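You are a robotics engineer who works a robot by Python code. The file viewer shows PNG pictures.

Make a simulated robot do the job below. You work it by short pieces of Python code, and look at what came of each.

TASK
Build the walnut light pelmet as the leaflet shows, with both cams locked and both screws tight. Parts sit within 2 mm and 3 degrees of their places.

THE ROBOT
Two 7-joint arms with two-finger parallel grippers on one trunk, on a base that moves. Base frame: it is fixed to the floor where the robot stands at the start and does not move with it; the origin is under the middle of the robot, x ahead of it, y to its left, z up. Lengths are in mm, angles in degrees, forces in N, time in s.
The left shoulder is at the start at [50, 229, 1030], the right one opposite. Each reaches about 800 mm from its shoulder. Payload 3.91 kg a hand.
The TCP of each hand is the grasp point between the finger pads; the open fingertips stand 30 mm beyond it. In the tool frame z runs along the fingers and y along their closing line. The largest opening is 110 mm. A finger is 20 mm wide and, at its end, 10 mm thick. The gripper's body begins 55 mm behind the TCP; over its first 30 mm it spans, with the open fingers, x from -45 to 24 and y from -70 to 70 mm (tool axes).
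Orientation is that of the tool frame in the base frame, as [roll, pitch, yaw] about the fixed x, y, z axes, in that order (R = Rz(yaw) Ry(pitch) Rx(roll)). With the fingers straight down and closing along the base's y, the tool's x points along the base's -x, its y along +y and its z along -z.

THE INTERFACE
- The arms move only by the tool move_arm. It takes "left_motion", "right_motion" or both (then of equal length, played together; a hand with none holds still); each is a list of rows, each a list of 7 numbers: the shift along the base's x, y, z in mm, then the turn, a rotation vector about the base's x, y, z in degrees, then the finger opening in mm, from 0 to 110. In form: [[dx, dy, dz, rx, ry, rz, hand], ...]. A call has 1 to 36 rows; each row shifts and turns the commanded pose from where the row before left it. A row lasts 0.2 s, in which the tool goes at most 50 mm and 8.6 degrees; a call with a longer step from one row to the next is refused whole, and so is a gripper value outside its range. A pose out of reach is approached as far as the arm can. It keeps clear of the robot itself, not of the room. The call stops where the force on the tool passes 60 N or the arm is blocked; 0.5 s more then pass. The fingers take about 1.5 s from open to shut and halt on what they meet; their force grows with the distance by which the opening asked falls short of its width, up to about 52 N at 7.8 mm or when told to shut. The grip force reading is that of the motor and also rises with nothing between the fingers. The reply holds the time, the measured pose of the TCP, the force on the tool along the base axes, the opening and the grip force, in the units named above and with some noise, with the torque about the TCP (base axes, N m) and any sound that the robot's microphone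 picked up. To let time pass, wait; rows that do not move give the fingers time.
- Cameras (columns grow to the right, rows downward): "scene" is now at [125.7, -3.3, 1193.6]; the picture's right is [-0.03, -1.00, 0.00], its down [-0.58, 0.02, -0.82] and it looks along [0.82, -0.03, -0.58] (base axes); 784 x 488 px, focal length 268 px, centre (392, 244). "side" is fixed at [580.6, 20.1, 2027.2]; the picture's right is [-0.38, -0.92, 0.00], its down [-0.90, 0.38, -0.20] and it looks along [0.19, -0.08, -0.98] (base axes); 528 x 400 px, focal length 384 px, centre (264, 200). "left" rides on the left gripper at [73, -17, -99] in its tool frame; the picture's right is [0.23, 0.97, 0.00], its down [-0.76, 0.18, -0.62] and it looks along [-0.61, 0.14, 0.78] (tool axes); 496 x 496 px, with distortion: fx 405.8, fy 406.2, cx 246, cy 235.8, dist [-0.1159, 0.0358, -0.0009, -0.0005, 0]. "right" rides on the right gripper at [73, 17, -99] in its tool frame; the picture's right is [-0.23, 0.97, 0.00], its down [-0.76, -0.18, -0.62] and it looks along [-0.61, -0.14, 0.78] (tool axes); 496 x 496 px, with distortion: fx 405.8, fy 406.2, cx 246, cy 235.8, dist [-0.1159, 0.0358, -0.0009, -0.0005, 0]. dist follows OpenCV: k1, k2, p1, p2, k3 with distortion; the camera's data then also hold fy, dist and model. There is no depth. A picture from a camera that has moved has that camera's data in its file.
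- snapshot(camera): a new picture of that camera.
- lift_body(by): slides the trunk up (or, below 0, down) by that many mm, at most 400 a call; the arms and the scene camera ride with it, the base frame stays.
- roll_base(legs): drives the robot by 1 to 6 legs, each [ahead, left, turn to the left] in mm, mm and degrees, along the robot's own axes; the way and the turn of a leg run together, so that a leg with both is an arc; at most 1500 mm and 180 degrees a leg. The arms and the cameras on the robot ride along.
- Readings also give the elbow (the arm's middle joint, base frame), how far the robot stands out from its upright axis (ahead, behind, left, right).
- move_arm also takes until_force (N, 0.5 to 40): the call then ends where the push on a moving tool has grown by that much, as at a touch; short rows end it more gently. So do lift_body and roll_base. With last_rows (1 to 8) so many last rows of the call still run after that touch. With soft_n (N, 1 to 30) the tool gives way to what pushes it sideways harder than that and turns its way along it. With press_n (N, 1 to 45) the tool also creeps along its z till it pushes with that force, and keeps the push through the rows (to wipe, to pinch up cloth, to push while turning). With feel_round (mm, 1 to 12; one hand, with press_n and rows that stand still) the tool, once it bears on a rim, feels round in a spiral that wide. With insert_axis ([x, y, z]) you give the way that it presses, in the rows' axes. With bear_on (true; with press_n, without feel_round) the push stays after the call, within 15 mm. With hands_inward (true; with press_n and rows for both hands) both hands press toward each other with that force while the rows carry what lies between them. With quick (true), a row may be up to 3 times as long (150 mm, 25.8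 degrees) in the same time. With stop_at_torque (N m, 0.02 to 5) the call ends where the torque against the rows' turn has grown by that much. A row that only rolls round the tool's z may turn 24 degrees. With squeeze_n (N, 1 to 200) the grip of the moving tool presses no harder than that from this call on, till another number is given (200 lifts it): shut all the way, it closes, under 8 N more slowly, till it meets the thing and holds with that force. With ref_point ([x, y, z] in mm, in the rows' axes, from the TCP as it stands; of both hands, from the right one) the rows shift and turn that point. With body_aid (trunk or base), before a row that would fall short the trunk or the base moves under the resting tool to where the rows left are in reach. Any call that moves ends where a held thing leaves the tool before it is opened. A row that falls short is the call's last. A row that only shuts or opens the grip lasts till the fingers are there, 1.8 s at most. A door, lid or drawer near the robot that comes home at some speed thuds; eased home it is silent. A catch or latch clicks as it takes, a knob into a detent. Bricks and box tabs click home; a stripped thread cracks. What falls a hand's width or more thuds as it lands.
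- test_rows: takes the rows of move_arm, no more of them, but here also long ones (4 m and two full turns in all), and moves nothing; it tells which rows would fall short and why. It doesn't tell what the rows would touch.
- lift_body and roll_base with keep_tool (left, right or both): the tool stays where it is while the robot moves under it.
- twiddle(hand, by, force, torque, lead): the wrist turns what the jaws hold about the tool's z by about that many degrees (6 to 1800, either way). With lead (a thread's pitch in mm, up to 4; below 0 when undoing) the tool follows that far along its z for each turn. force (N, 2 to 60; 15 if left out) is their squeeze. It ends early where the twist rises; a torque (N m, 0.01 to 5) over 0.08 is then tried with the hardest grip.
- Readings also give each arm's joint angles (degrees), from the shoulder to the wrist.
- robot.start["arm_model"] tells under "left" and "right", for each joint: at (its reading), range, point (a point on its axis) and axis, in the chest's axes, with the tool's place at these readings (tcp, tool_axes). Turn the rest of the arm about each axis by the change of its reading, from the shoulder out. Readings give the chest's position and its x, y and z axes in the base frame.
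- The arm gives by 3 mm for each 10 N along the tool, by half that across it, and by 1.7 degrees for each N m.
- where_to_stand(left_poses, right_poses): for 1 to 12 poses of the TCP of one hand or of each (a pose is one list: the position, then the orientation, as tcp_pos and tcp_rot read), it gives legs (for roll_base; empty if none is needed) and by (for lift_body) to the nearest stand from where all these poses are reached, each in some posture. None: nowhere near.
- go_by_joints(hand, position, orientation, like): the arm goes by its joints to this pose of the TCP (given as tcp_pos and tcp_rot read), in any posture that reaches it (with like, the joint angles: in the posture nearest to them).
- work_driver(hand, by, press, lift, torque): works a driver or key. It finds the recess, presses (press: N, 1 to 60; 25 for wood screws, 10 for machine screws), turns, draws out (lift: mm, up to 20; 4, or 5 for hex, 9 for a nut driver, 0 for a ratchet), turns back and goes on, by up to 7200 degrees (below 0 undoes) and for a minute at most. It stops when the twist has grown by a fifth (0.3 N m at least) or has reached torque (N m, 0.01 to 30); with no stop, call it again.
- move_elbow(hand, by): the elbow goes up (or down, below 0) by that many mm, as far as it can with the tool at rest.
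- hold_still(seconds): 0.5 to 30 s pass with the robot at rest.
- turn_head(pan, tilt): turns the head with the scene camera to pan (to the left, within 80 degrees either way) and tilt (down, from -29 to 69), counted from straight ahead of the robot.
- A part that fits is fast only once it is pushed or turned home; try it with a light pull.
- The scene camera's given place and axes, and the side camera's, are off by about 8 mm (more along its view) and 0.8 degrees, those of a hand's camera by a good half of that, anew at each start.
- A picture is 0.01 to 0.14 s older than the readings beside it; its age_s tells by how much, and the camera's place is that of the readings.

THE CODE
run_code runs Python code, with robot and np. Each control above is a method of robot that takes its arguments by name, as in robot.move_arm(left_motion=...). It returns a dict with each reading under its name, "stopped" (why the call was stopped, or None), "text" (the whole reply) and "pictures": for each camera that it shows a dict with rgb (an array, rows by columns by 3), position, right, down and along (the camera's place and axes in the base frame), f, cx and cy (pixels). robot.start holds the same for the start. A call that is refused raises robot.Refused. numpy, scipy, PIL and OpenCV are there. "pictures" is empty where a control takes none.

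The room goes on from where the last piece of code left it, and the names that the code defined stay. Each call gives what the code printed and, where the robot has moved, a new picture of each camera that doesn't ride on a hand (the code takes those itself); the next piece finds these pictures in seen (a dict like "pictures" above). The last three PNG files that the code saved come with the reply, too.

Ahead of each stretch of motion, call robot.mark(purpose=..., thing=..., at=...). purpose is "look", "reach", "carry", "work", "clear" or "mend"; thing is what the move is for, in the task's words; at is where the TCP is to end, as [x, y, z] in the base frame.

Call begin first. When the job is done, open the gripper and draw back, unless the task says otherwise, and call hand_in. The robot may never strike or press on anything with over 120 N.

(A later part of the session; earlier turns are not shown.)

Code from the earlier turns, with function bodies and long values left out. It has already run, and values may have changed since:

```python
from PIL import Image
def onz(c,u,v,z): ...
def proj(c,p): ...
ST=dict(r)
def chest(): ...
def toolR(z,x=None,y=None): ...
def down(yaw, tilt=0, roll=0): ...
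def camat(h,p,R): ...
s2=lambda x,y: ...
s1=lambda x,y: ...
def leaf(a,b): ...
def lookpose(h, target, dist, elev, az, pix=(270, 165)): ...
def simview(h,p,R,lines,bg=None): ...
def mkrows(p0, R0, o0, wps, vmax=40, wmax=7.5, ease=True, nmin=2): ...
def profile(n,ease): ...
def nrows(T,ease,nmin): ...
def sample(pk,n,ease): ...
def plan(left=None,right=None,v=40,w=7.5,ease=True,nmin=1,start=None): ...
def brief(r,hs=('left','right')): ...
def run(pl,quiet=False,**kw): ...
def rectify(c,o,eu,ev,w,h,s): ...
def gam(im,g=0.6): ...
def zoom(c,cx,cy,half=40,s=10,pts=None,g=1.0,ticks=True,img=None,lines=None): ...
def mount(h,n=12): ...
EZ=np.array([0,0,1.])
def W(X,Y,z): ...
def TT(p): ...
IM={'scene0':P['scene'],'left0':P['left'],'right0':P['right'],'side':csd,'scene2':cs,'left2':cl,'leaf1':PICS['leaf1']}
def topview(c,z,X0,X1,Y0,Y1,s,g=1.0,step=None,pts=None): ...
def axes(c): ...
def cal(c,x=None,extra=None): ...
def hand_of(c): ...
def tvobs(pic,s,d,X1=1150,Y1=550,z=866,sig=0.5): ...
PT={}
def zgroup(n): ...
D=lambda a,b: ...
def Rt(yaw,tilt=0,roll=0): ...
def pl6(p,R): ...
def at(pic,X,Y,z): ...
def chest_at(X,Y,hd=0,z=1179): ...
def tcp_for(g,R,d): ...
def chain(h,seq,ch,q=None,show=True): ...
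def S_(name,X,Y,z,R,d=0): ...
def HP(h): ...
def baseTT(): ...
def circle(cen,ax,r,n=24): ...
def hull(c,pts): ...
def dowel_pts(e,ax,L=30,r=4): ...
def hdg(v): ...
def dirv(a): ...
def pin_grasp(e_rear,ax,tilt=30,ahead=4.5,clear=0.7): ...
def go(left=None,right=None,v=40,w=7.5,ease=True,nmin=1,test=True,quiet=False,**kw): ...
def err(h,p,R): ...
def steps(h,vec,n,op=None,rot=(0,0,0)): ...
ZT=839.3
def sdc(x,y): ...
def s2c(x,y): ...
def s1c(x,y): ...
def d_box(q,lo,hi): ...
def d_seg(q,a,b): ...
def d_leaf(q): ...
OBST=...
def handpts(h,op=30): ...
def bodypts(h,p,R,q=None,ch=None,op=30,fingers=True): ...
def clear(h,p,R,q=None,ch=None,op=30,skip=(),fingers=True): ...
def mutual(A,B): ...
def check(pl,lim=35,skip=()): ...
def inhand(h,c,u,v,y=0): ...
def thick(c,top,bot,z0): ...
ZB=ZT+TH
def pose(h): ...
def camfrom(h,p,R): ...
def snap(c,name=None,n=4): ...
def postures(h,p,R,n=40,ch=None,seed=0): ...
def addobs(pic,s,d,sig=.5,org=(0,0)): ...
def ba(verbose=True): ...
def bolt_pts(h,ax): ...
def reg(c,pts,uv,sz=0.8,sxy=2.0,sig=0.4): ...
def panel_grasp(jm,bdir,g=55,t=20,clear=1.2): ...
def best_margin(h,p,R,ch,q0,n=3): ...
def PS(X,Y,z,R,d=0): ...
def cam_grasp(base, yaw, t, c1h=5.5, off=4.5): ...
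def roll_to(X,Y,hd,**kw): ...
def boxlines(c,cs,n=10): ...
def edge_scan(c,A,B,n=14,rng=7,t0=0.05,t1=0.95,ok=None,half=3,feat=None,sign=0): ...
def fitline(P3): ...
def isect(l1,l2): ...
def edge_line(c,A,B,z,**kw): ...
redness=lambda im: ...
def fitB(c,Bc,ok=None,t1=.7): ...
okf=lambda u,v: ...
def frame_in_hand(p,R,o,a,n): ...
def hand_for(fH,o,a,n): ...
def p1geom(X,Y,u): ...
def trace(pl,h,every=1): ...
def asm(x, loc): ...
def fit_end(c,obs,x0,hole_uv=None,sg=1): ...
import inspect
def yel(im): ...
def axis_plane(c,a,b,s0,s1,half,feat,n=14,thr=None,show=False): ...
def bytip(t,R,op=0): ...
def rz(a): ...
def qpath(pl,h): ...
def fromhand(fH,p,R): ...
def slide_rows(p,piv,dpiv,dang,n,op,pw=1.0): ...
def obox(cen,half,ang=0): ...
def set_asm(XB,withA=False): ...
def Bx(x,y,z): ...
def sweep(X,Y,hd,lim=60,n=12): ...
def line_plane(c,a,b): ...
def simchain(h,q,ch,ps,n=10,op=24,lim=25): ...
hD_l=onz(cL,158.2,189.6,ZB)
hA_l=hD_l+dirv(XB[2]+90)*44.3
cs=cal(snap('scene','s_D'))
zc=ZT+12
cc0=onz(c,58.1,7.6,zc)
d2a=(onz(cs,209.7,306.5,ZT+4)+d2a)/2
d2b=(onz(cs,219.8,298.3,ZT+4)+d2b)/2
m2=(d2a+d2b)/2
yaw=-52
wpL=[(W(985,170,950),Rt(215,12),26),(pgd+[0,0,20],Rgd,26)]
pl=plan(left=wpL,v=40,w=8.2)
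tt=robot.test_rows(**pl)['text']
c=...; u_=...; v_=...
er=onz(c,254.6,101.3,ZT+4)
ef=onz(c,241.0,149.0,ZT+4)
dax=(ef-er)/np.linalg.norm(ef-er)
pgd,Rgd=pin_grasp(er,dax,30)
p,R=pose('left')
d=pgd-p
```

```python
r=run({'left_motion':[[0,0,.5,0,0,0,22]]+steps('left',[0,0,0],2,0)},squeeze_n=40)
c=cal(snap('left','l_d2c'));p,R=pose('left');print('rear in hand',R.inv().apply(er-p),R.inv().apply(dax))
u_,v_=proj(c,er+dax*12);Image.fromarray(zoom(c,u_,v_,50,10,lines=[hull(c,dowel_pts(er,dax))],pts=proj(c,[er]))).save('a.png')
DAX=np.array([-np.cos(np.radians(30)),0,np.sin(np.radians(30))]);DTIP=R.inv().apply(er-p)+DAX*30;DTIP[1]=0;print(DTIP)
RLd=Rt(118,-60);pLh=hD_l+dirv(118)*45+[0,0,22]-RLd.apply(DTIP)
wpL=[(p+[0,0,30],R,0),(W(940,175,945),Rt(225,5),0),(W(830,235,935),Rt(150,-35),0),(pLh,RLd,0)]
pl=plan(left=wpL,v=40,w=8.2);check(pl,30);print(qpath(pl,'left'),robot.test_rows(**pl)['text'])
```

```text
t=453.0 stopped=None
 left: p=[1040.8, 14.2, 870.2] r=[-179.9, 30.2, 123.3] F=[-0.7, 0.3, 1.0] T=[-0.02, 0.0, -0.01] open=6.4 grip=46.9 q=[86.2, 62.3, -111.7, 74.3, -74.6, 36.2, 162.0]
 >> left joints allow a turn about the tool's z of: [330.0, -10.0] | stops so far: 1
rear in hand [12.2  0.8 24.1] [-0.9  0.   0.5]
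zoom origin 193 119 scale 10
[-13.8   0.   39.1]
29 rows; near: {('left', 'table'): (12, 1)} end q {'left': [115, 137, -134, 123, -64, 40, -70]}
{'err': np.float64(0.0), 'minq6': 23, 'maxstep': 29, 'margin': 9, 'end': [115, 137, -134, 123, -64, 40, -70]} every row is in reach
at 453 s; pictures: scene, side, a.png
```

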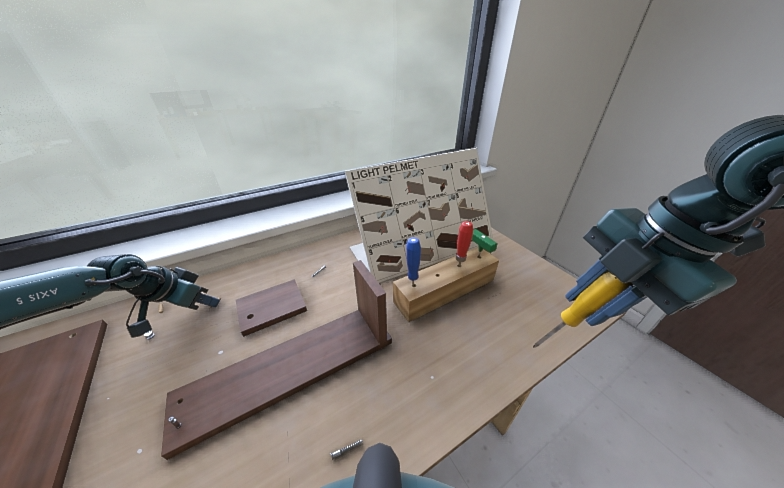

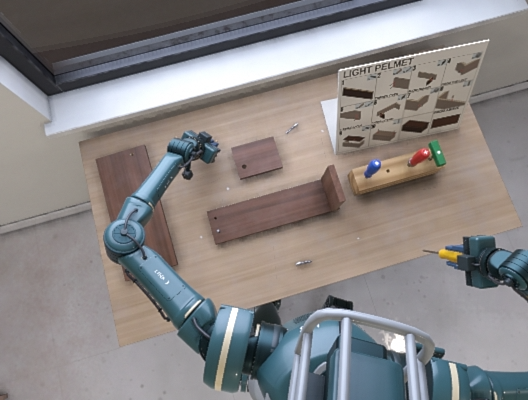

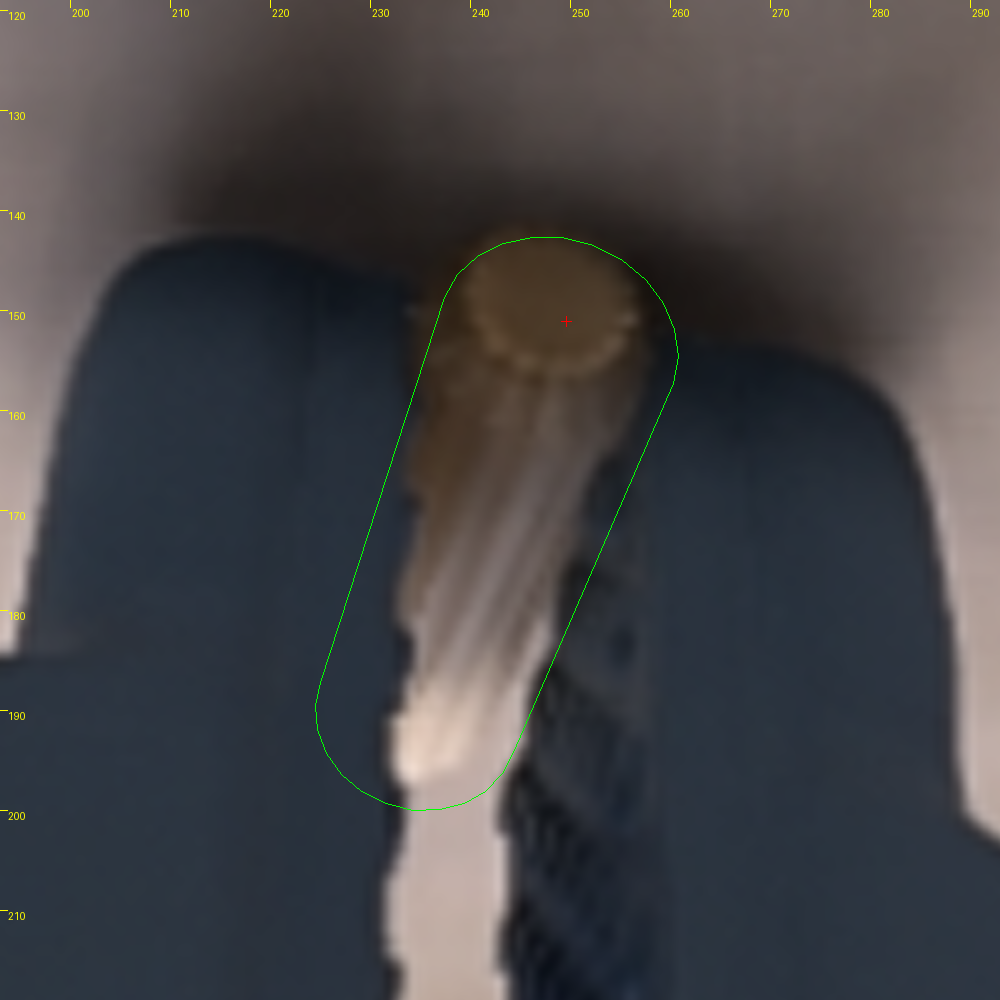

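```python
DRR=R.inv().apply(onz(c,247.7,149.3,ZT+4)-p);DTIP=DRR+DAX*30;print(DRR,DTIP)
best=None
for yi,ym,tm in ((118,150,-35),(110,130,-20),(100,120,-20),(100,135,-25),(90,120,-25)):
    RLd=Rt(yi,-60);pLh=hD_l+dirv(yi)*45+[0,0,22]-RLd.apply(DTIP)
    wpL=[(p+[0,0,30],R,0),(W(950,175,945),Rt(225,10),0),(W(860,225,935),Rt(ym,tm),0),(pLh,RLd,0)]
    pl=plan(left=wpL,v=40,w=8.2);print(yi,ym,len(pl['left_motion']),qpath(pl,'left'))
```

```text
[12.9  0.  23.7] [-13.1   0.   38.7]
118 150 29 {'err': np.float64(0.0), 'minq6': 21, 'maxstep': 30, 'margin': 9, 'end': [114, 137, -134, 123, -63, 40, -70]}
110 130 31 {'err': np.float64(0.0), 'minq6': 36, 'maxstep': 17, 'margin': 9, 'end': [118, 133, -135, 117, -58, 49, -77]}
100 120 32 {'err': np.float64(0.0), 'minq6': 36, 'maxstep': 16, 'margin': 9, 'end': [118, 124, -136, 109, -49, 55, -87]}
100 135 31 {'err': np.float64(0.0), 'minq6': 36, 'maxstep': 18, 'margin': 9, 'end': [121, 125, -136, 109, -51, 57, -86]}
90 120 33 {'err': np.float64(0.0), 'minq6': 36, 'maxstep': 16, 'margin': 8, 'end': [118, 114, -139, 101, -40, 62, -97]}
at 453 s; pictures: none, as the robot has not moved
```

```python
yi=102;RLd=Rt(yi,-60);pLh=hD_l+dirv(yi)*45+[0,0,20]-RLd.apply(DTIP)
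wpL=[(p+[0,0,30],R,0),(W(950,175,945),Rt(225,10),0),(W(860,225,935),Rt(128,-22),0),(pLh,RLd,0)]
pl=plan(left=wpL,v=40,w=8.2);check(pl,30);tt=robot.test_rows(**pl)['text'];print(tt)
robot.mark(purpose="carry",thing="second dowel",at=[float(x) for x in hD_l-RLd.apply(DTIP)])
if 'short' not in tt:
    r=run(pl);c=cal(snap('left','l_d2d'));p,R=pose('left')
    Image.fromarray(zoom(c,270,150,(90,60),6,pts=proj(c,[hD_l,hA_l,hA_l+[0,0,27],p+R.apply(DRR)]))).save('a.png')
```

```text
32 rows; near: {('left', 'table'): (12, 1)} end q {'left': [120, 126, -136, 110, -52, 55, -85]}
every row is in reach
t=459.9 stopped=None
 left: p=[810.2, 152.0, 908.9] r=[179.5, -60.6, -84.1] F=[0.2, 0.6, 0.4] T=[-0.02, -0.01, 0.0] open=6.2 grip=47.5 q=[115.2, 123.2, -135.7, 110.0, -46.1, 51.4, -88.7]
 >> left joints allow a turn about the tool's z of: [100.0, -350.0] | stops so far: 1
zoom origin 180 90 scale 6
at 460 s; pictures: scene, side, a.png
```

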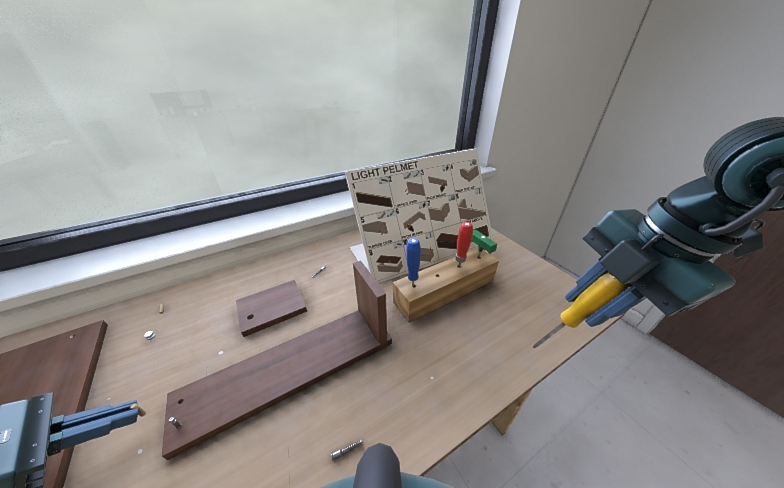

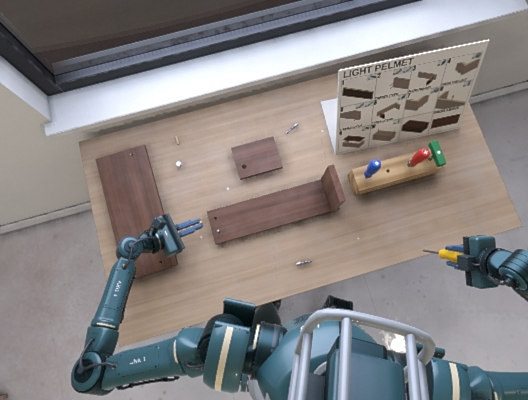

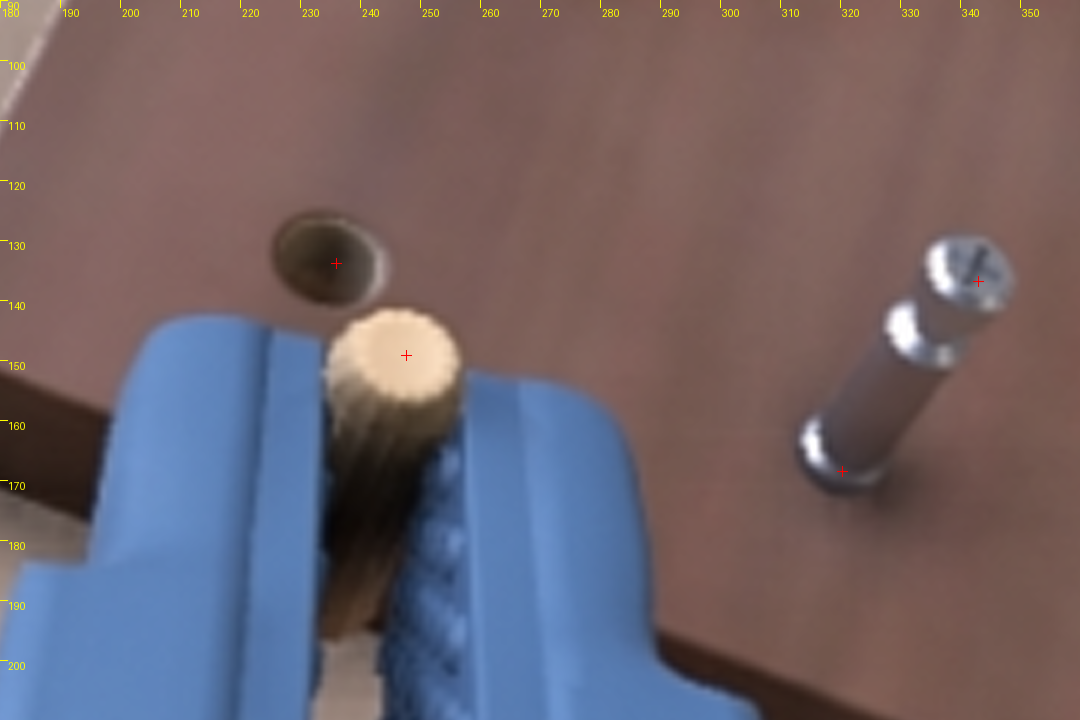

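```python
hD_l=onz(c,235.0,133.0,ZB);bhd=onz(c,342.6,134.7,ZB+27.5);print(TT(hD_l),TT(bhd),np.linalg.norm((hD_l-bhd)[:2]))
tg=hD_l+[0,0,3.5]-RLd.apply(DTIP)
r=go(left=[(p+(tg-p)*[.7,.7,.35],RLd,0),(tg,RLd,0)],v=15,nmin=5)
c=cal(snap('left','l_d2e'));p,R=pose('left')
u_,v_=proj(c,bhd);Image.fromarray(zoom(c,u_-40,v_+5,(90,50),6,pts=proj(c,[hD_l,bhd,p+R.apply(DRR),bhd-[0,0,27.5]]))).save('a.png');print(u_,v_,TT(p+R.apply(DTIP)-hD_l))
```

```text
[802.8 173.8 857.3] [758.5 173.6 884.8] 44.341404559248076
t=461.4 stopped=None
 left: p=[814.3, 109.4, 891.5] r=[-179.0, -59.5, -85.3] F=[0.4, -0.5, -0.5] T=[0.02, 0.0, -0.02] open=6.2 grip=47.3 q=[119.1, 116.7, -145.0, 111.7, -46.6, 41.0, -87.7]
 >> left joints allow a turn about the tool's z of: [100.0, -300.0] | stops so far: 1
zoom origin 233 159 scale 6
362.8527195741923 203.56553218563974 [-0.5  1.3  3.6]
at 461 s; pictures: scene, side, a.png
```

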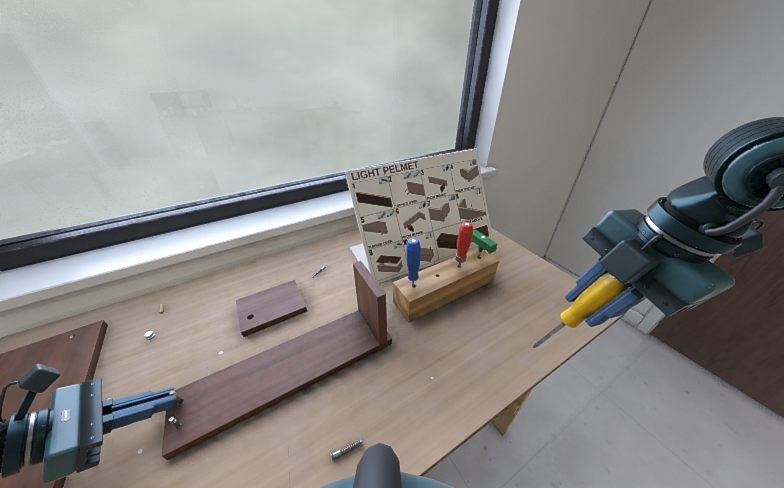

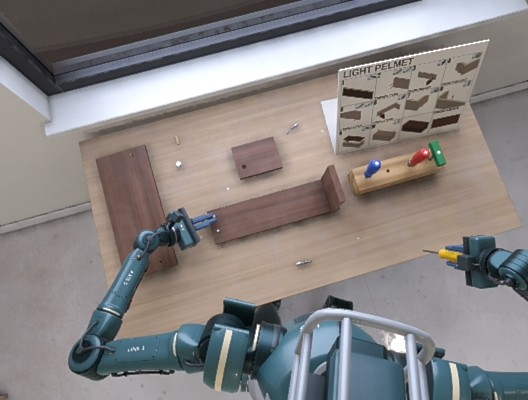

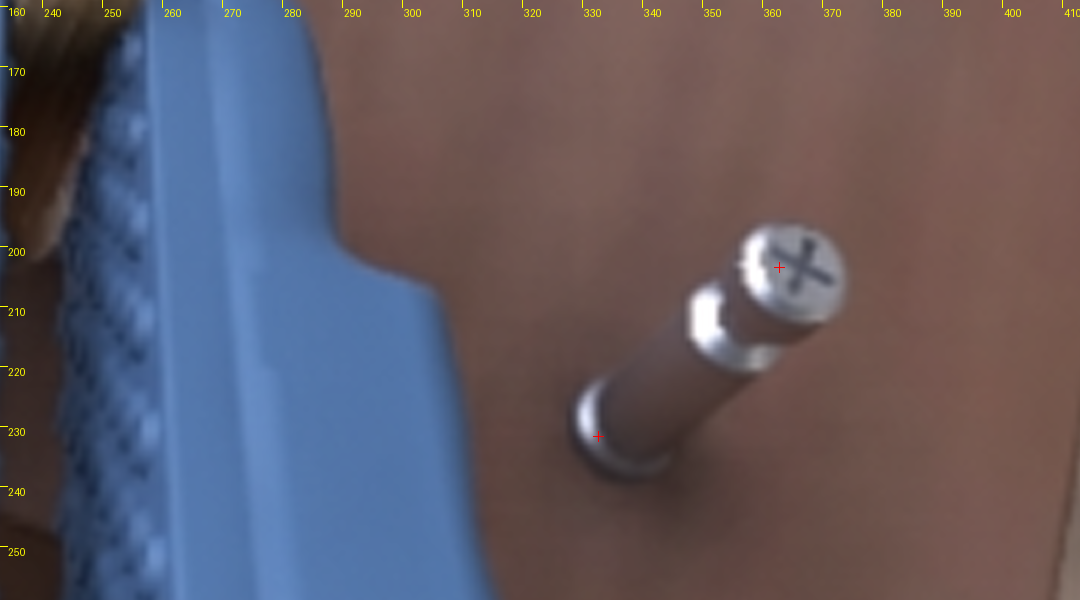

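```python
fx=reg(c,[bhd],[[366.7,203.3]]);tipw=fx(p+R.apply(DTIP));d=hD_l-tipw;print(TT(d));d[2]=-2.5
robot.mark(purpose="work",thing="second dowel into its hole",at=[float(x) for x in p+[0,0,-11]])
r=run({'left_motion':steps('left',d,2,0)},quiet=True)
r=run({'left_motion':steps('left',[0,0,0],10,0)},press_n=20,insert_axis=[0,0,-1])
c=cal(snap('left','l_d2f'));p,R=pose('left');print('tip',TT(p+R.apply(DTIP)-hD_l),'corner',(p+R.apply([-10,0,30]))[2]-ZB)
Image.fromarray(zoom(c,290,180,(100,60),5,pts=proj(c,[hD_l,bhd,p+R.apply(DRR)]))).save('a.png')
```

```text
reg [1.24, 0.58, -0.13] [0.01, -0.01, 0.0] res [-0.  0.]
[-0.8 -1.9 -3.5]
t=464.1 stopped=None
 left: p=[814.3, 107.4, 879.8] r=[-179.5, -60.6, -85.0] F=[-0.1, 3.4, 19.3] T=[-0.35, 0.02, 0.04] open=6.2 grip=47.6 q=[114.9, 112.1, -146.7, 110.0, -35.8, 37.2, -97.3]
 >> left joints allow a turn about the tool's z of: [70.0, -310.0] | stops so far: 1
tip [-0.1 -0.8 -7.1] corner -0.10308908448610055
zoom origin 190 120 scale 5
at 464 s; pictures: scene, side, a.png
```

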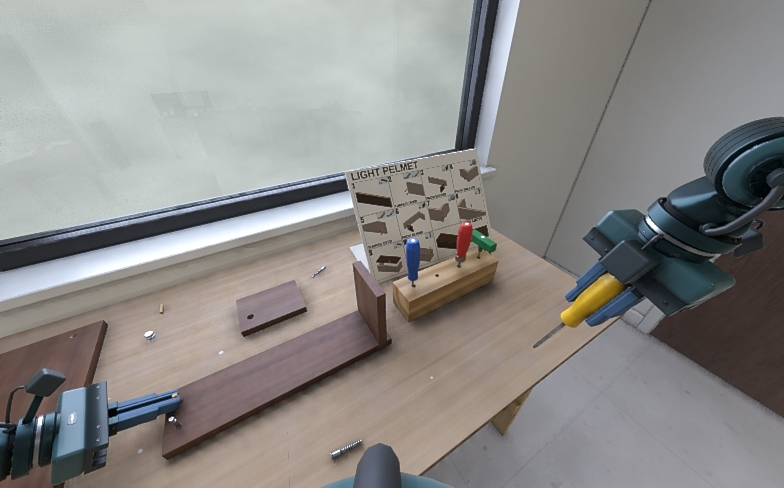

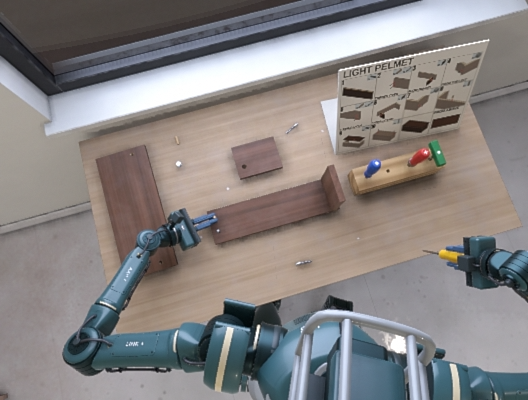

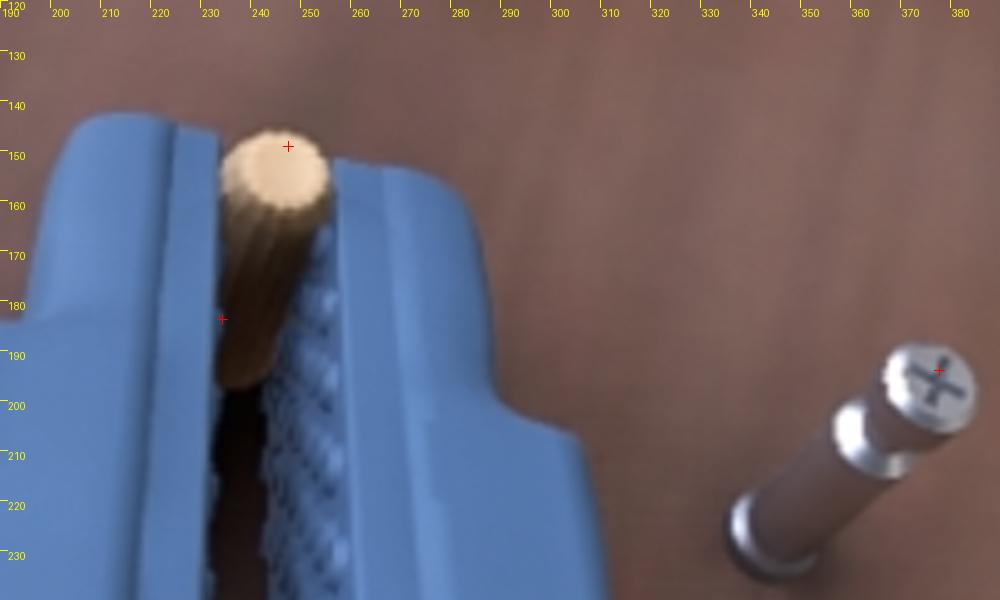

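```python
r=run({'left_motion':[[0,0,3.5,0,0,0,6],[0,0,0,0,0,0,22]]},squeeze_n=200,quiet=True)
p,R=pose('left');Ru=Rt(98,0);pu=hD_l+[0,0,23+9+30]
wpL=[(p+dirv(102)*4+[0,0,30],R,22),(hD_l+dirv(100)*18+[0,0,66],Rt(100,-30),6),(pu,Ru,0)]
pl=plan(left=wpL,v=25,w=8);check(pl,30);print(qpath(pl,'left'));tt=robot.test_rows(**pl)['text'];print(tt)
if 'short' not in tt:
    r=run(pl);c=cal(snap('left','l_d2g'));p,R=pose('left');err('left',pu,Ru)
    Image.fromarray(zoom(c,290,140,(110,70),5,pts=proj(c,[hD_l,bhd,hD_l+[0,0,23]]))).save('a.png')
```

```text
11 rows; near: {('left', 'table'): (26, 1), ('left', 'front'): (8, 1), ('left', 'bolt'): (16, 1)} end q {'left': [96, 81, -112, 122, -97, 77, -13]}
{'err': np.float64(0.0), 'minq6': 36, 'maxstep': 15, 'margin': 0, 'end': [96, 81, -112, 122, -97, 77, -13]}
every row is in reach
t=467.2 stopped=None
 left: p=[819.2, 82.6, 914.9] r=[-179.5, 0.8, -88.3] F=[0.4, 0.1, -0.8] T=[0.02, -0.02, 0.04] open=0.0 grip=39.7 q=[81.5, 81.5, -96.0, 122.0, -99.4, 79.0, -12.5]
 >> left joints allow a turn about the tool's z of: [160.0, -180.0] | stops so far: 1
left err T [1.47, 1.16, -4.27] rot [0.71, -0.41, 0.17]
zoom origin 180 70 scale 5
at 467 s; pictures: scene, side, a.png
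```

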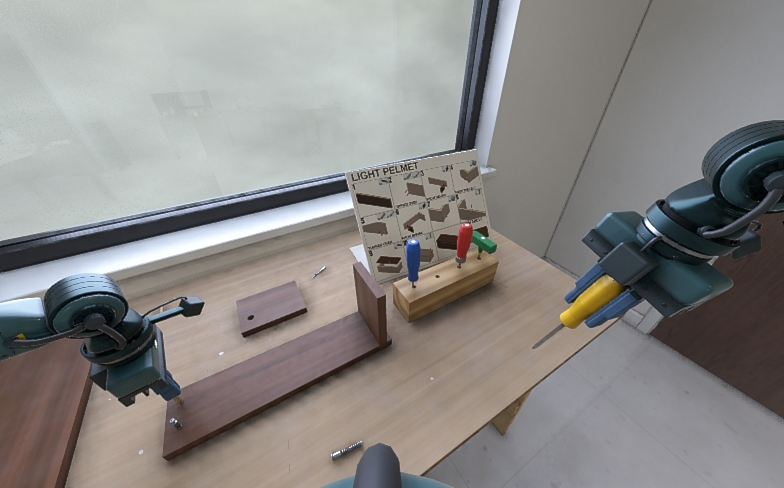

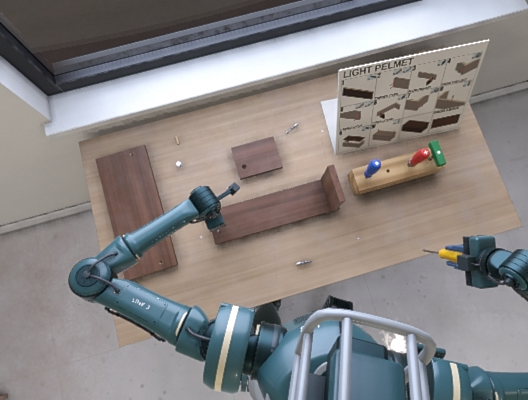

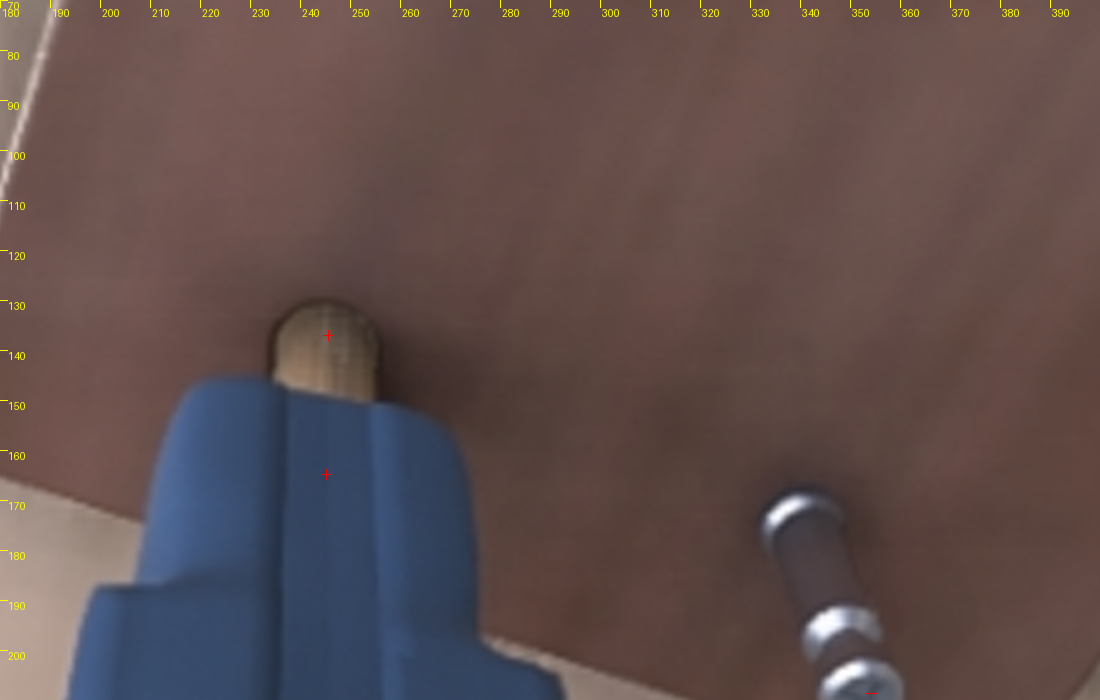

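```python
r=run({'left_motion':steps('left',W(-1,-1,-3.5),2,0)},quiet=True)
r=run({'left_motion':steps('left',[0,0,0],10,0)},press_n=40)
p,R=pose('left');print('dowel stands out',(p+R.apply([0,0,30]))[2]-ZB)
cs=cal(snap('scene'));sd=cal(snap('side'))
PA=[np.array(PT[k]) for k in ('aFL','aBL','aBR','aFR')]
u_,v_=proj(cs,np.mean(PA,0));Image.fromarray(zoom(cs,u_,v_,(45,35),12,lines=[proj(cs,PA+PA[:1])],pts=proj(cs,PT['aH']))).save('a.png')
print(np.round(TT(np.array(PA)),1),TT(np.array(PT['aH'])))
```

```text
t=470.2 stopped=None
 left: p=[817.9, 79.4, 905.0] r=[-179.2, 0.9, -88.3] F=[0.2, 2.6, 38.8] T=[0.12, 0.02, -0.01] open=0.0 grip=39.9 q=[79.7, 80.5, -96.3, 121.1, -101.0, 77.5, -12.1]
 >> left joints allow a turn about the tool's z of: [160.0, -180.0] | stops so far: 1
dowel stands out 18.04299316658819
zoom origin 226 269 scale 12
[[ 903.    69.7  857.2]
 [1009.9   70.7  857.2]
 [1011.   -70.9  857.2]
 [ 905.2  -71.6  857.2]] [938.1  46.3 857.2]
at 470 s; pictures: scene, side, a.png
```

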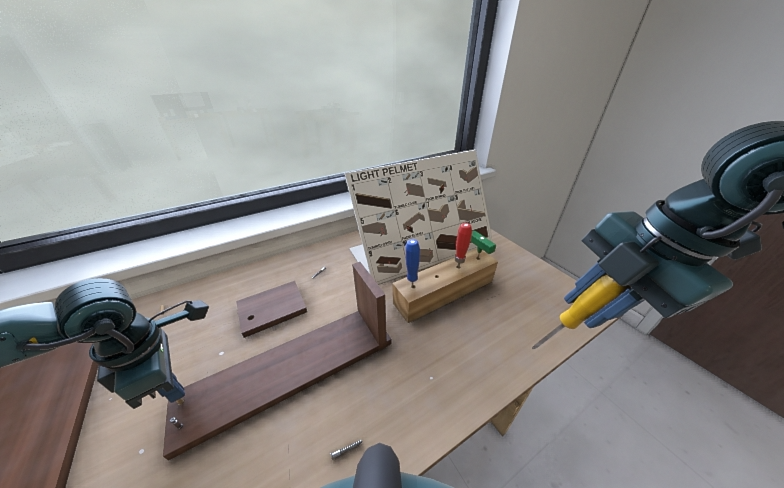

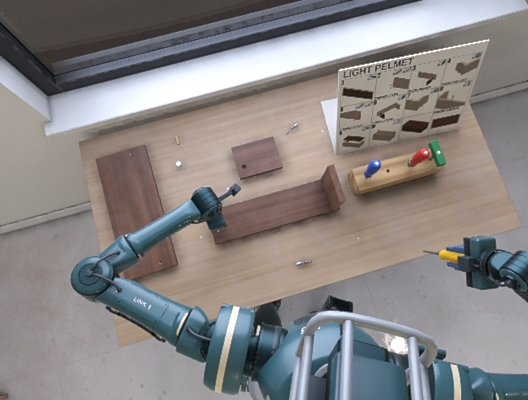

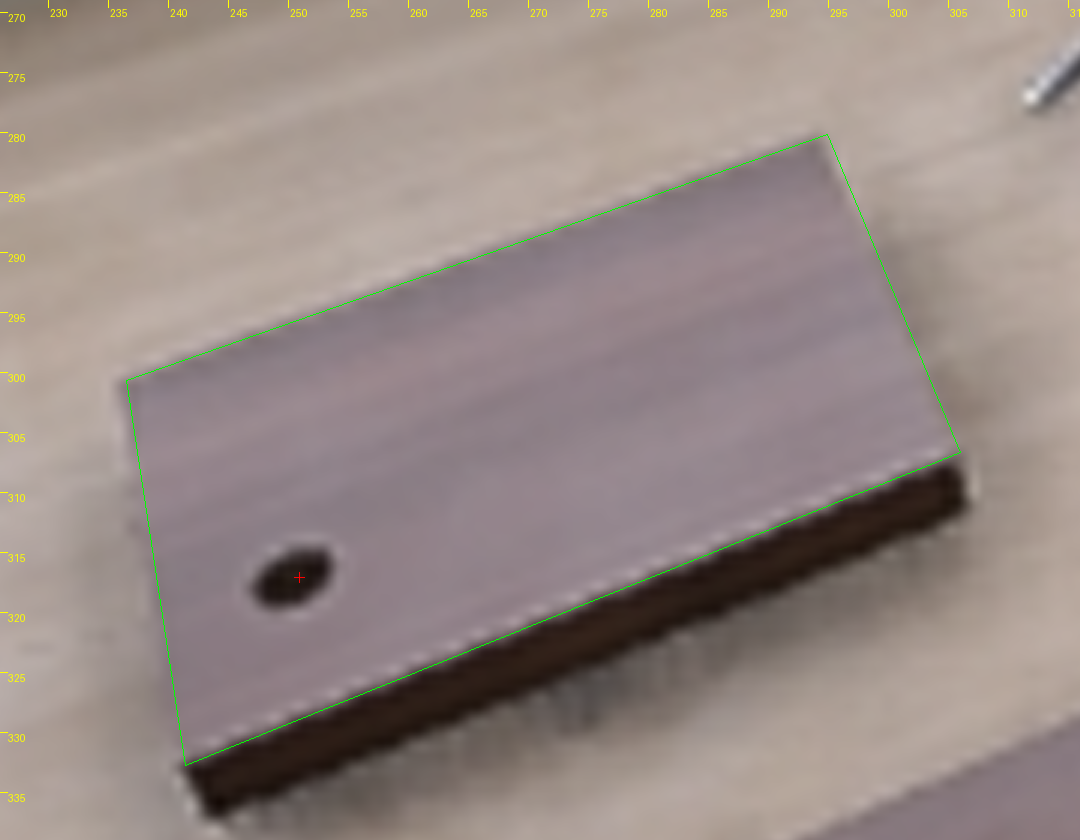

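```python
OBST['dowel']=obox(TT(hD_l)+[0,0,9],[4,4,9])
Ac={k:np.array(PT['a'+k])+W(0,.7,0) for k in ('FL','BL','BR','FR')}
jmA=(Ac['FL']+Ac['BL'])/2;bdA=dirv(90.6);pgA,RgA=panel_grasp(jmA,bdA)
robot.mark(purpose="reach",thing="second end panel",at=[float(x) for x in pgA])
off=np.array([0,0,-11.5])   # commanded pose lies under the measured one after the press
wpL=[(p+[0,0,28],R,0),(W(900,90,950),Rt(93,12),95),(pgA+[0,0,42],RgA,110)]
pl=plan(left=wpL,v=35,w=8);check(pl,30);pl['left_motion']=[[0,0,11.5,0,0,0,0]]+pl['left_motion'];tt=robot.test_rows(**pl)['text'];print(tt)
if 'short' not in tt:
    r=run(pl);err('left',pgA+[0,0,42],RgA);c=cal(snap('left','l_A1'))
    Image.fromarray(zoom(c,248,200,(248,200),2.5,lines=[proj(c,np.linspace(Ac[a],Ac[b],10)) for a,b in (('FL','BL'),('FL','FR'),('BL','BR'))])).save('a.png')
```

```text
10 rows; near: {('left', 'front'): (28, 1), ('left', 'pA'): (25, 10), ('left', 'dowel'): (11, 1)} end q {'left': [84, 28, -98, 59, -99, 96, -30]}
every row is in reach
t=472.8 stopped=None
 left: p=[949.0, -97.8, 910.3] r=[179.1, 20.2, -96.1] F=[-0.5, -0.6, 0.2] T=[-0.02, 0.0, 0.03] open=108.1 grip=0.1 q=[83.1, 28.8, -96.1, 60.1, -99.9, 96.8, -29.8]
 >> left joints allow a turn about the tool's z of: [140.0, -200.0] | stops so far: 1
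left err T [-2.92, 3.07, -4.0] rot [0.3, 0.85, 0.05]
zoom origin 0 0 scale 2.5
at 473 s; pictures: scene, side, a.png
```

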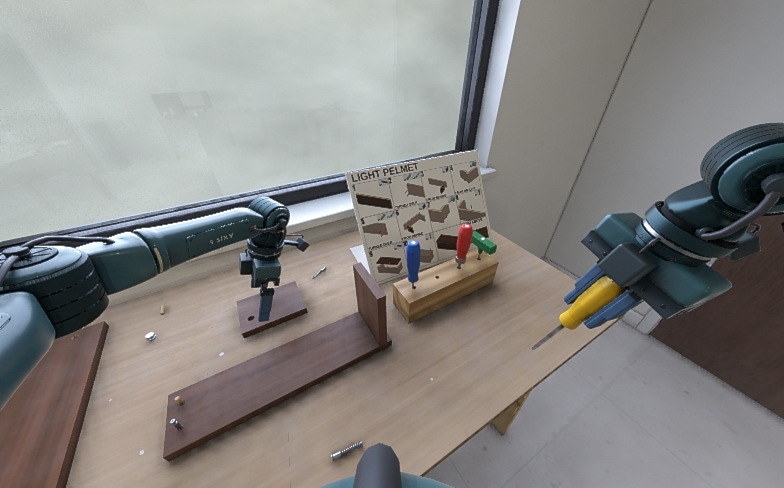

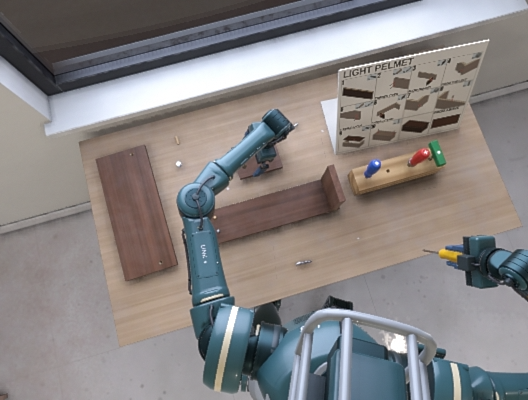

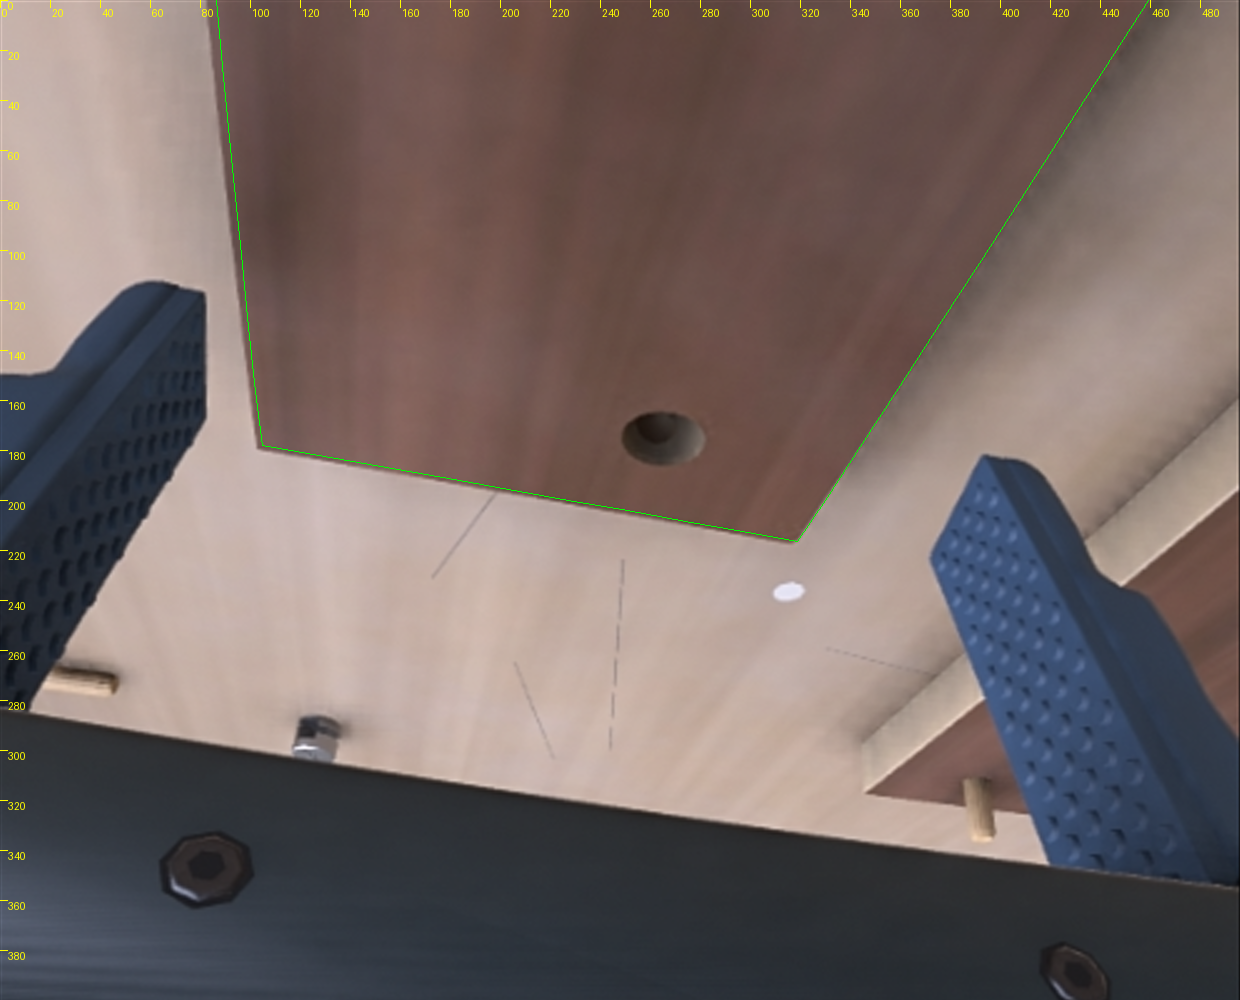

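```python
jmA,bdA,uv=fitB(c,Ac,t1=.6)
def corners(jm,bd):
    n=np.cross(bd,EZ);return dict(FL=jm-n*53.5,BL=jm+n*53.5,FR=jm-n*53.5-bd*141.5,BR=jm+n*53.5-bd*141.5)
Ac=corners(jmA,bdA);print(TT(Ac['FL']));pgA,RgA=panel_grasp(jmA,bdA)
r=go(left=[(pgA+[0,0,22],RgA,110)],v=12,nmin=4);err('left',pgA+[0,0,22],RgA)
c=cal(snap('left','l_A2'));p,R=pose('left')
jmA,bdA,uv=fitB(c,Ac,t1=.5);Ac=corners(jmA,bdA);pgA,RgA=panel_grasp(jmA,bdA);err('left',pgA+[0,0,22],RgA)
pads=[p+R.apply([x,y,30]) for x in (-10,10) for y in (-55,55)]
Image.fromarray(zoom(c,248,150,(248,150),2.5,pts=np.vstack([uv,proj(c,pads)]))).save('a.png')
```

```text
headings 90.61 90.4 90.65 rms [(0.01, 14), (0.03, 14), (0.05, 14)] corners [1010.9   72.4  857.3] [903.5  71.2 857.3] width 107.42
[903.7  71.3 857.3]
t=473.9 stopped=None
 left: p=[953.3, -101.6, 893.5] r=[-179.9, 19.8, -95.8] F=[0.7, 0.6, 1.3] T=[0.02, -0.02, -0.01] open=108.1 grip=0.1 q=[81.6, 27.7, -96.5, 57.9, -101.0, 94.2, -30.1]
 >> left joints allow a turn about the tool's z of: [140.0, -200.0] | stops so far: 1
left err T [1.39, -0.76, -0.86] rot [-0.28, -0.09, 0.16]
headings 90.54 90.49 90.68 rms [(0.03, 14), (0.02, 14), (0.05, 14)] corners [1011.1   71.9  857.3] [904.2  70.6 857.3] width 106.9
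left err T [0.94, -0.27, -0.86] rot [-0.28, -0.09, 0.14]
zoom origin 0 0 scale 2.5
at 474 s; pictures: scene, side, a.png
```

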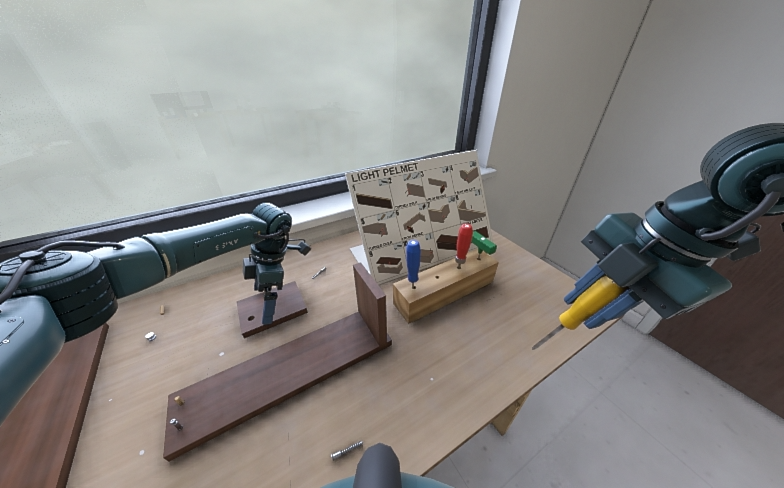

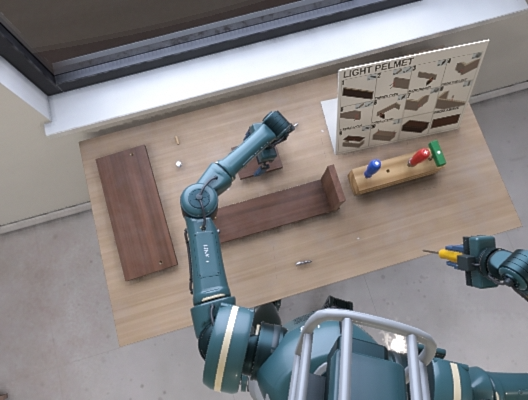

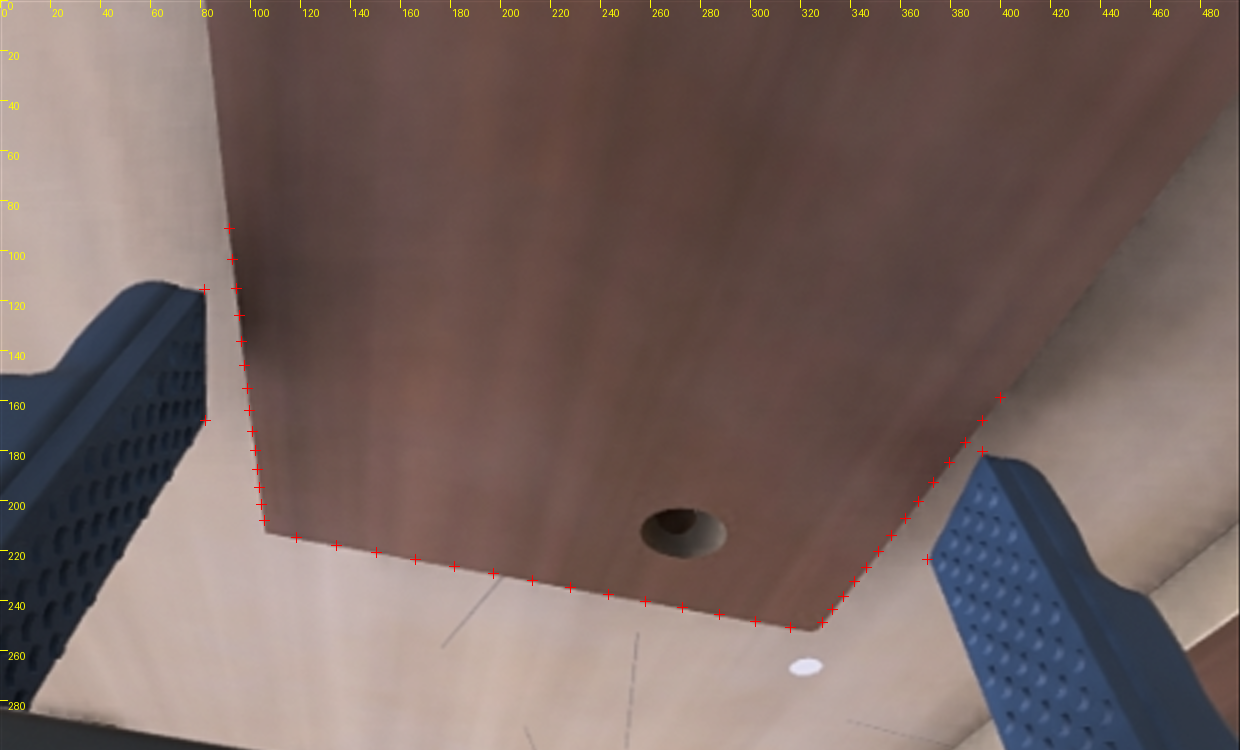

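```python
a=[]
for k in ('l_B2','l_B3','l_A2'):
    a.append(np.hstack([zoom(IM[k],82,125,18,10,g=.7),zoom(IM[k],390,190,18,10,g=.7)]))
Image.fromarray(np.vstack(a)).save('a.png')
```

```text
zoom origin 64 107 scale 10
zoom origin 372 172 scale 10
zoom origin 64 107 scale 10
zoom origin 372 172 scale 10
zoom origin 64 107 scale 10
zoom origin 372 172 scale 10
at 474 s; pictures: a.png
```

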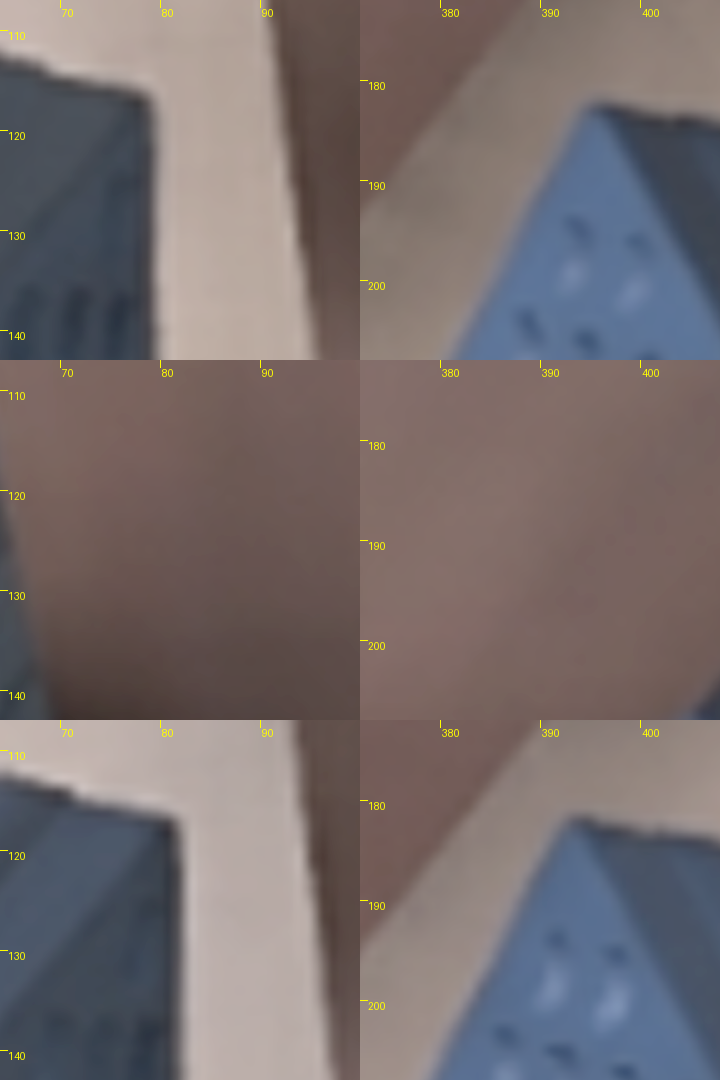

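```python
d=pgA-p;d[2]=0
r=run({'left_motion':steps('left',d,1,103)+steps('left',[0,0,0],2,110)})
c=cal(snap('left','l_A3'));p,R=pose('left')
jmA,bdA,uv=fitB(c,Ac,t1=.5);Ac=corners(jmA,bdA);pgA,RgA=panel_grasp(jmA,bdA);err('left',pgA,RgA)
d=pgA-p
if r['left_opening']>109.5 and abs(TT(d)[0])<1.2:
    r=run({'left_motion':steps('left',d*[1,1,0]*.8+[0,0,-2],1,110)+steps('left',[0,0,d[2]+2-2.5],7,110)},until_force=4);err('left',pgA,RgA)
    c=cal(snap('left','l_A4'));Image.fromarray(zoom(c,248,150,(248,150),2.5)).save('a.png')
```

```text
t=475.1 stopped=None
 left: p=[952.1, -101.7, 894.8] r=[-179.8, 19.8, -95.8] F=[0.0, -0.1, 0.1] T=[-0.01, 0.04, -0.03] open=110.1 grip=0.0 q=[81.6, 27.8, -96.5, 58.4, -101.0, 94.3, -29.8]
 >> left joints allow a turn about the tool's z of: [140.0, -200.0] | stops so far: 1
headings 90.54 90.44 90.73 rms [(0.04, 14), (0.03, 14), (0.05, 14)] corners [1011.3   73.   857.3] [903.8  71.6 857.3] width 107.45
left err T [-0.42, -1.64, 21.74] rot [-0.31, -0.15, 0.14]
t=477.5 stopped=stopped in row 8 (left hand): the force on the tool changed by as much as was asked; the commanded pose now lies on the row's line, as far along as the tool got
 left: p=[952.4, -101.0, 871.4] r=[-179.9, 19.8, -95.8] F=[-0.4, -0.1, -0.2] T=[0.01, 0.03, 0.01] open=110.1 grip=0.1 q=[79.5, 27.0, -96.9, 56.5, -101.7, 92.0, -30.3]
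 >> left joints allow a turn about the tool's z of: [140.0, -200.0] | stops so far: 1 | stopped in row 8 (left hand): the force on the tool changed by as much as was asked; the commanded pose now lies on the row's line, as far along as the tool got
left err T [0.29, -0.35, -0.94] rot [-0.35, -0.08, 0.16]
zoom origin 0 0 scale 2.5
at 477 s; pictures: scene, side, a.png
```

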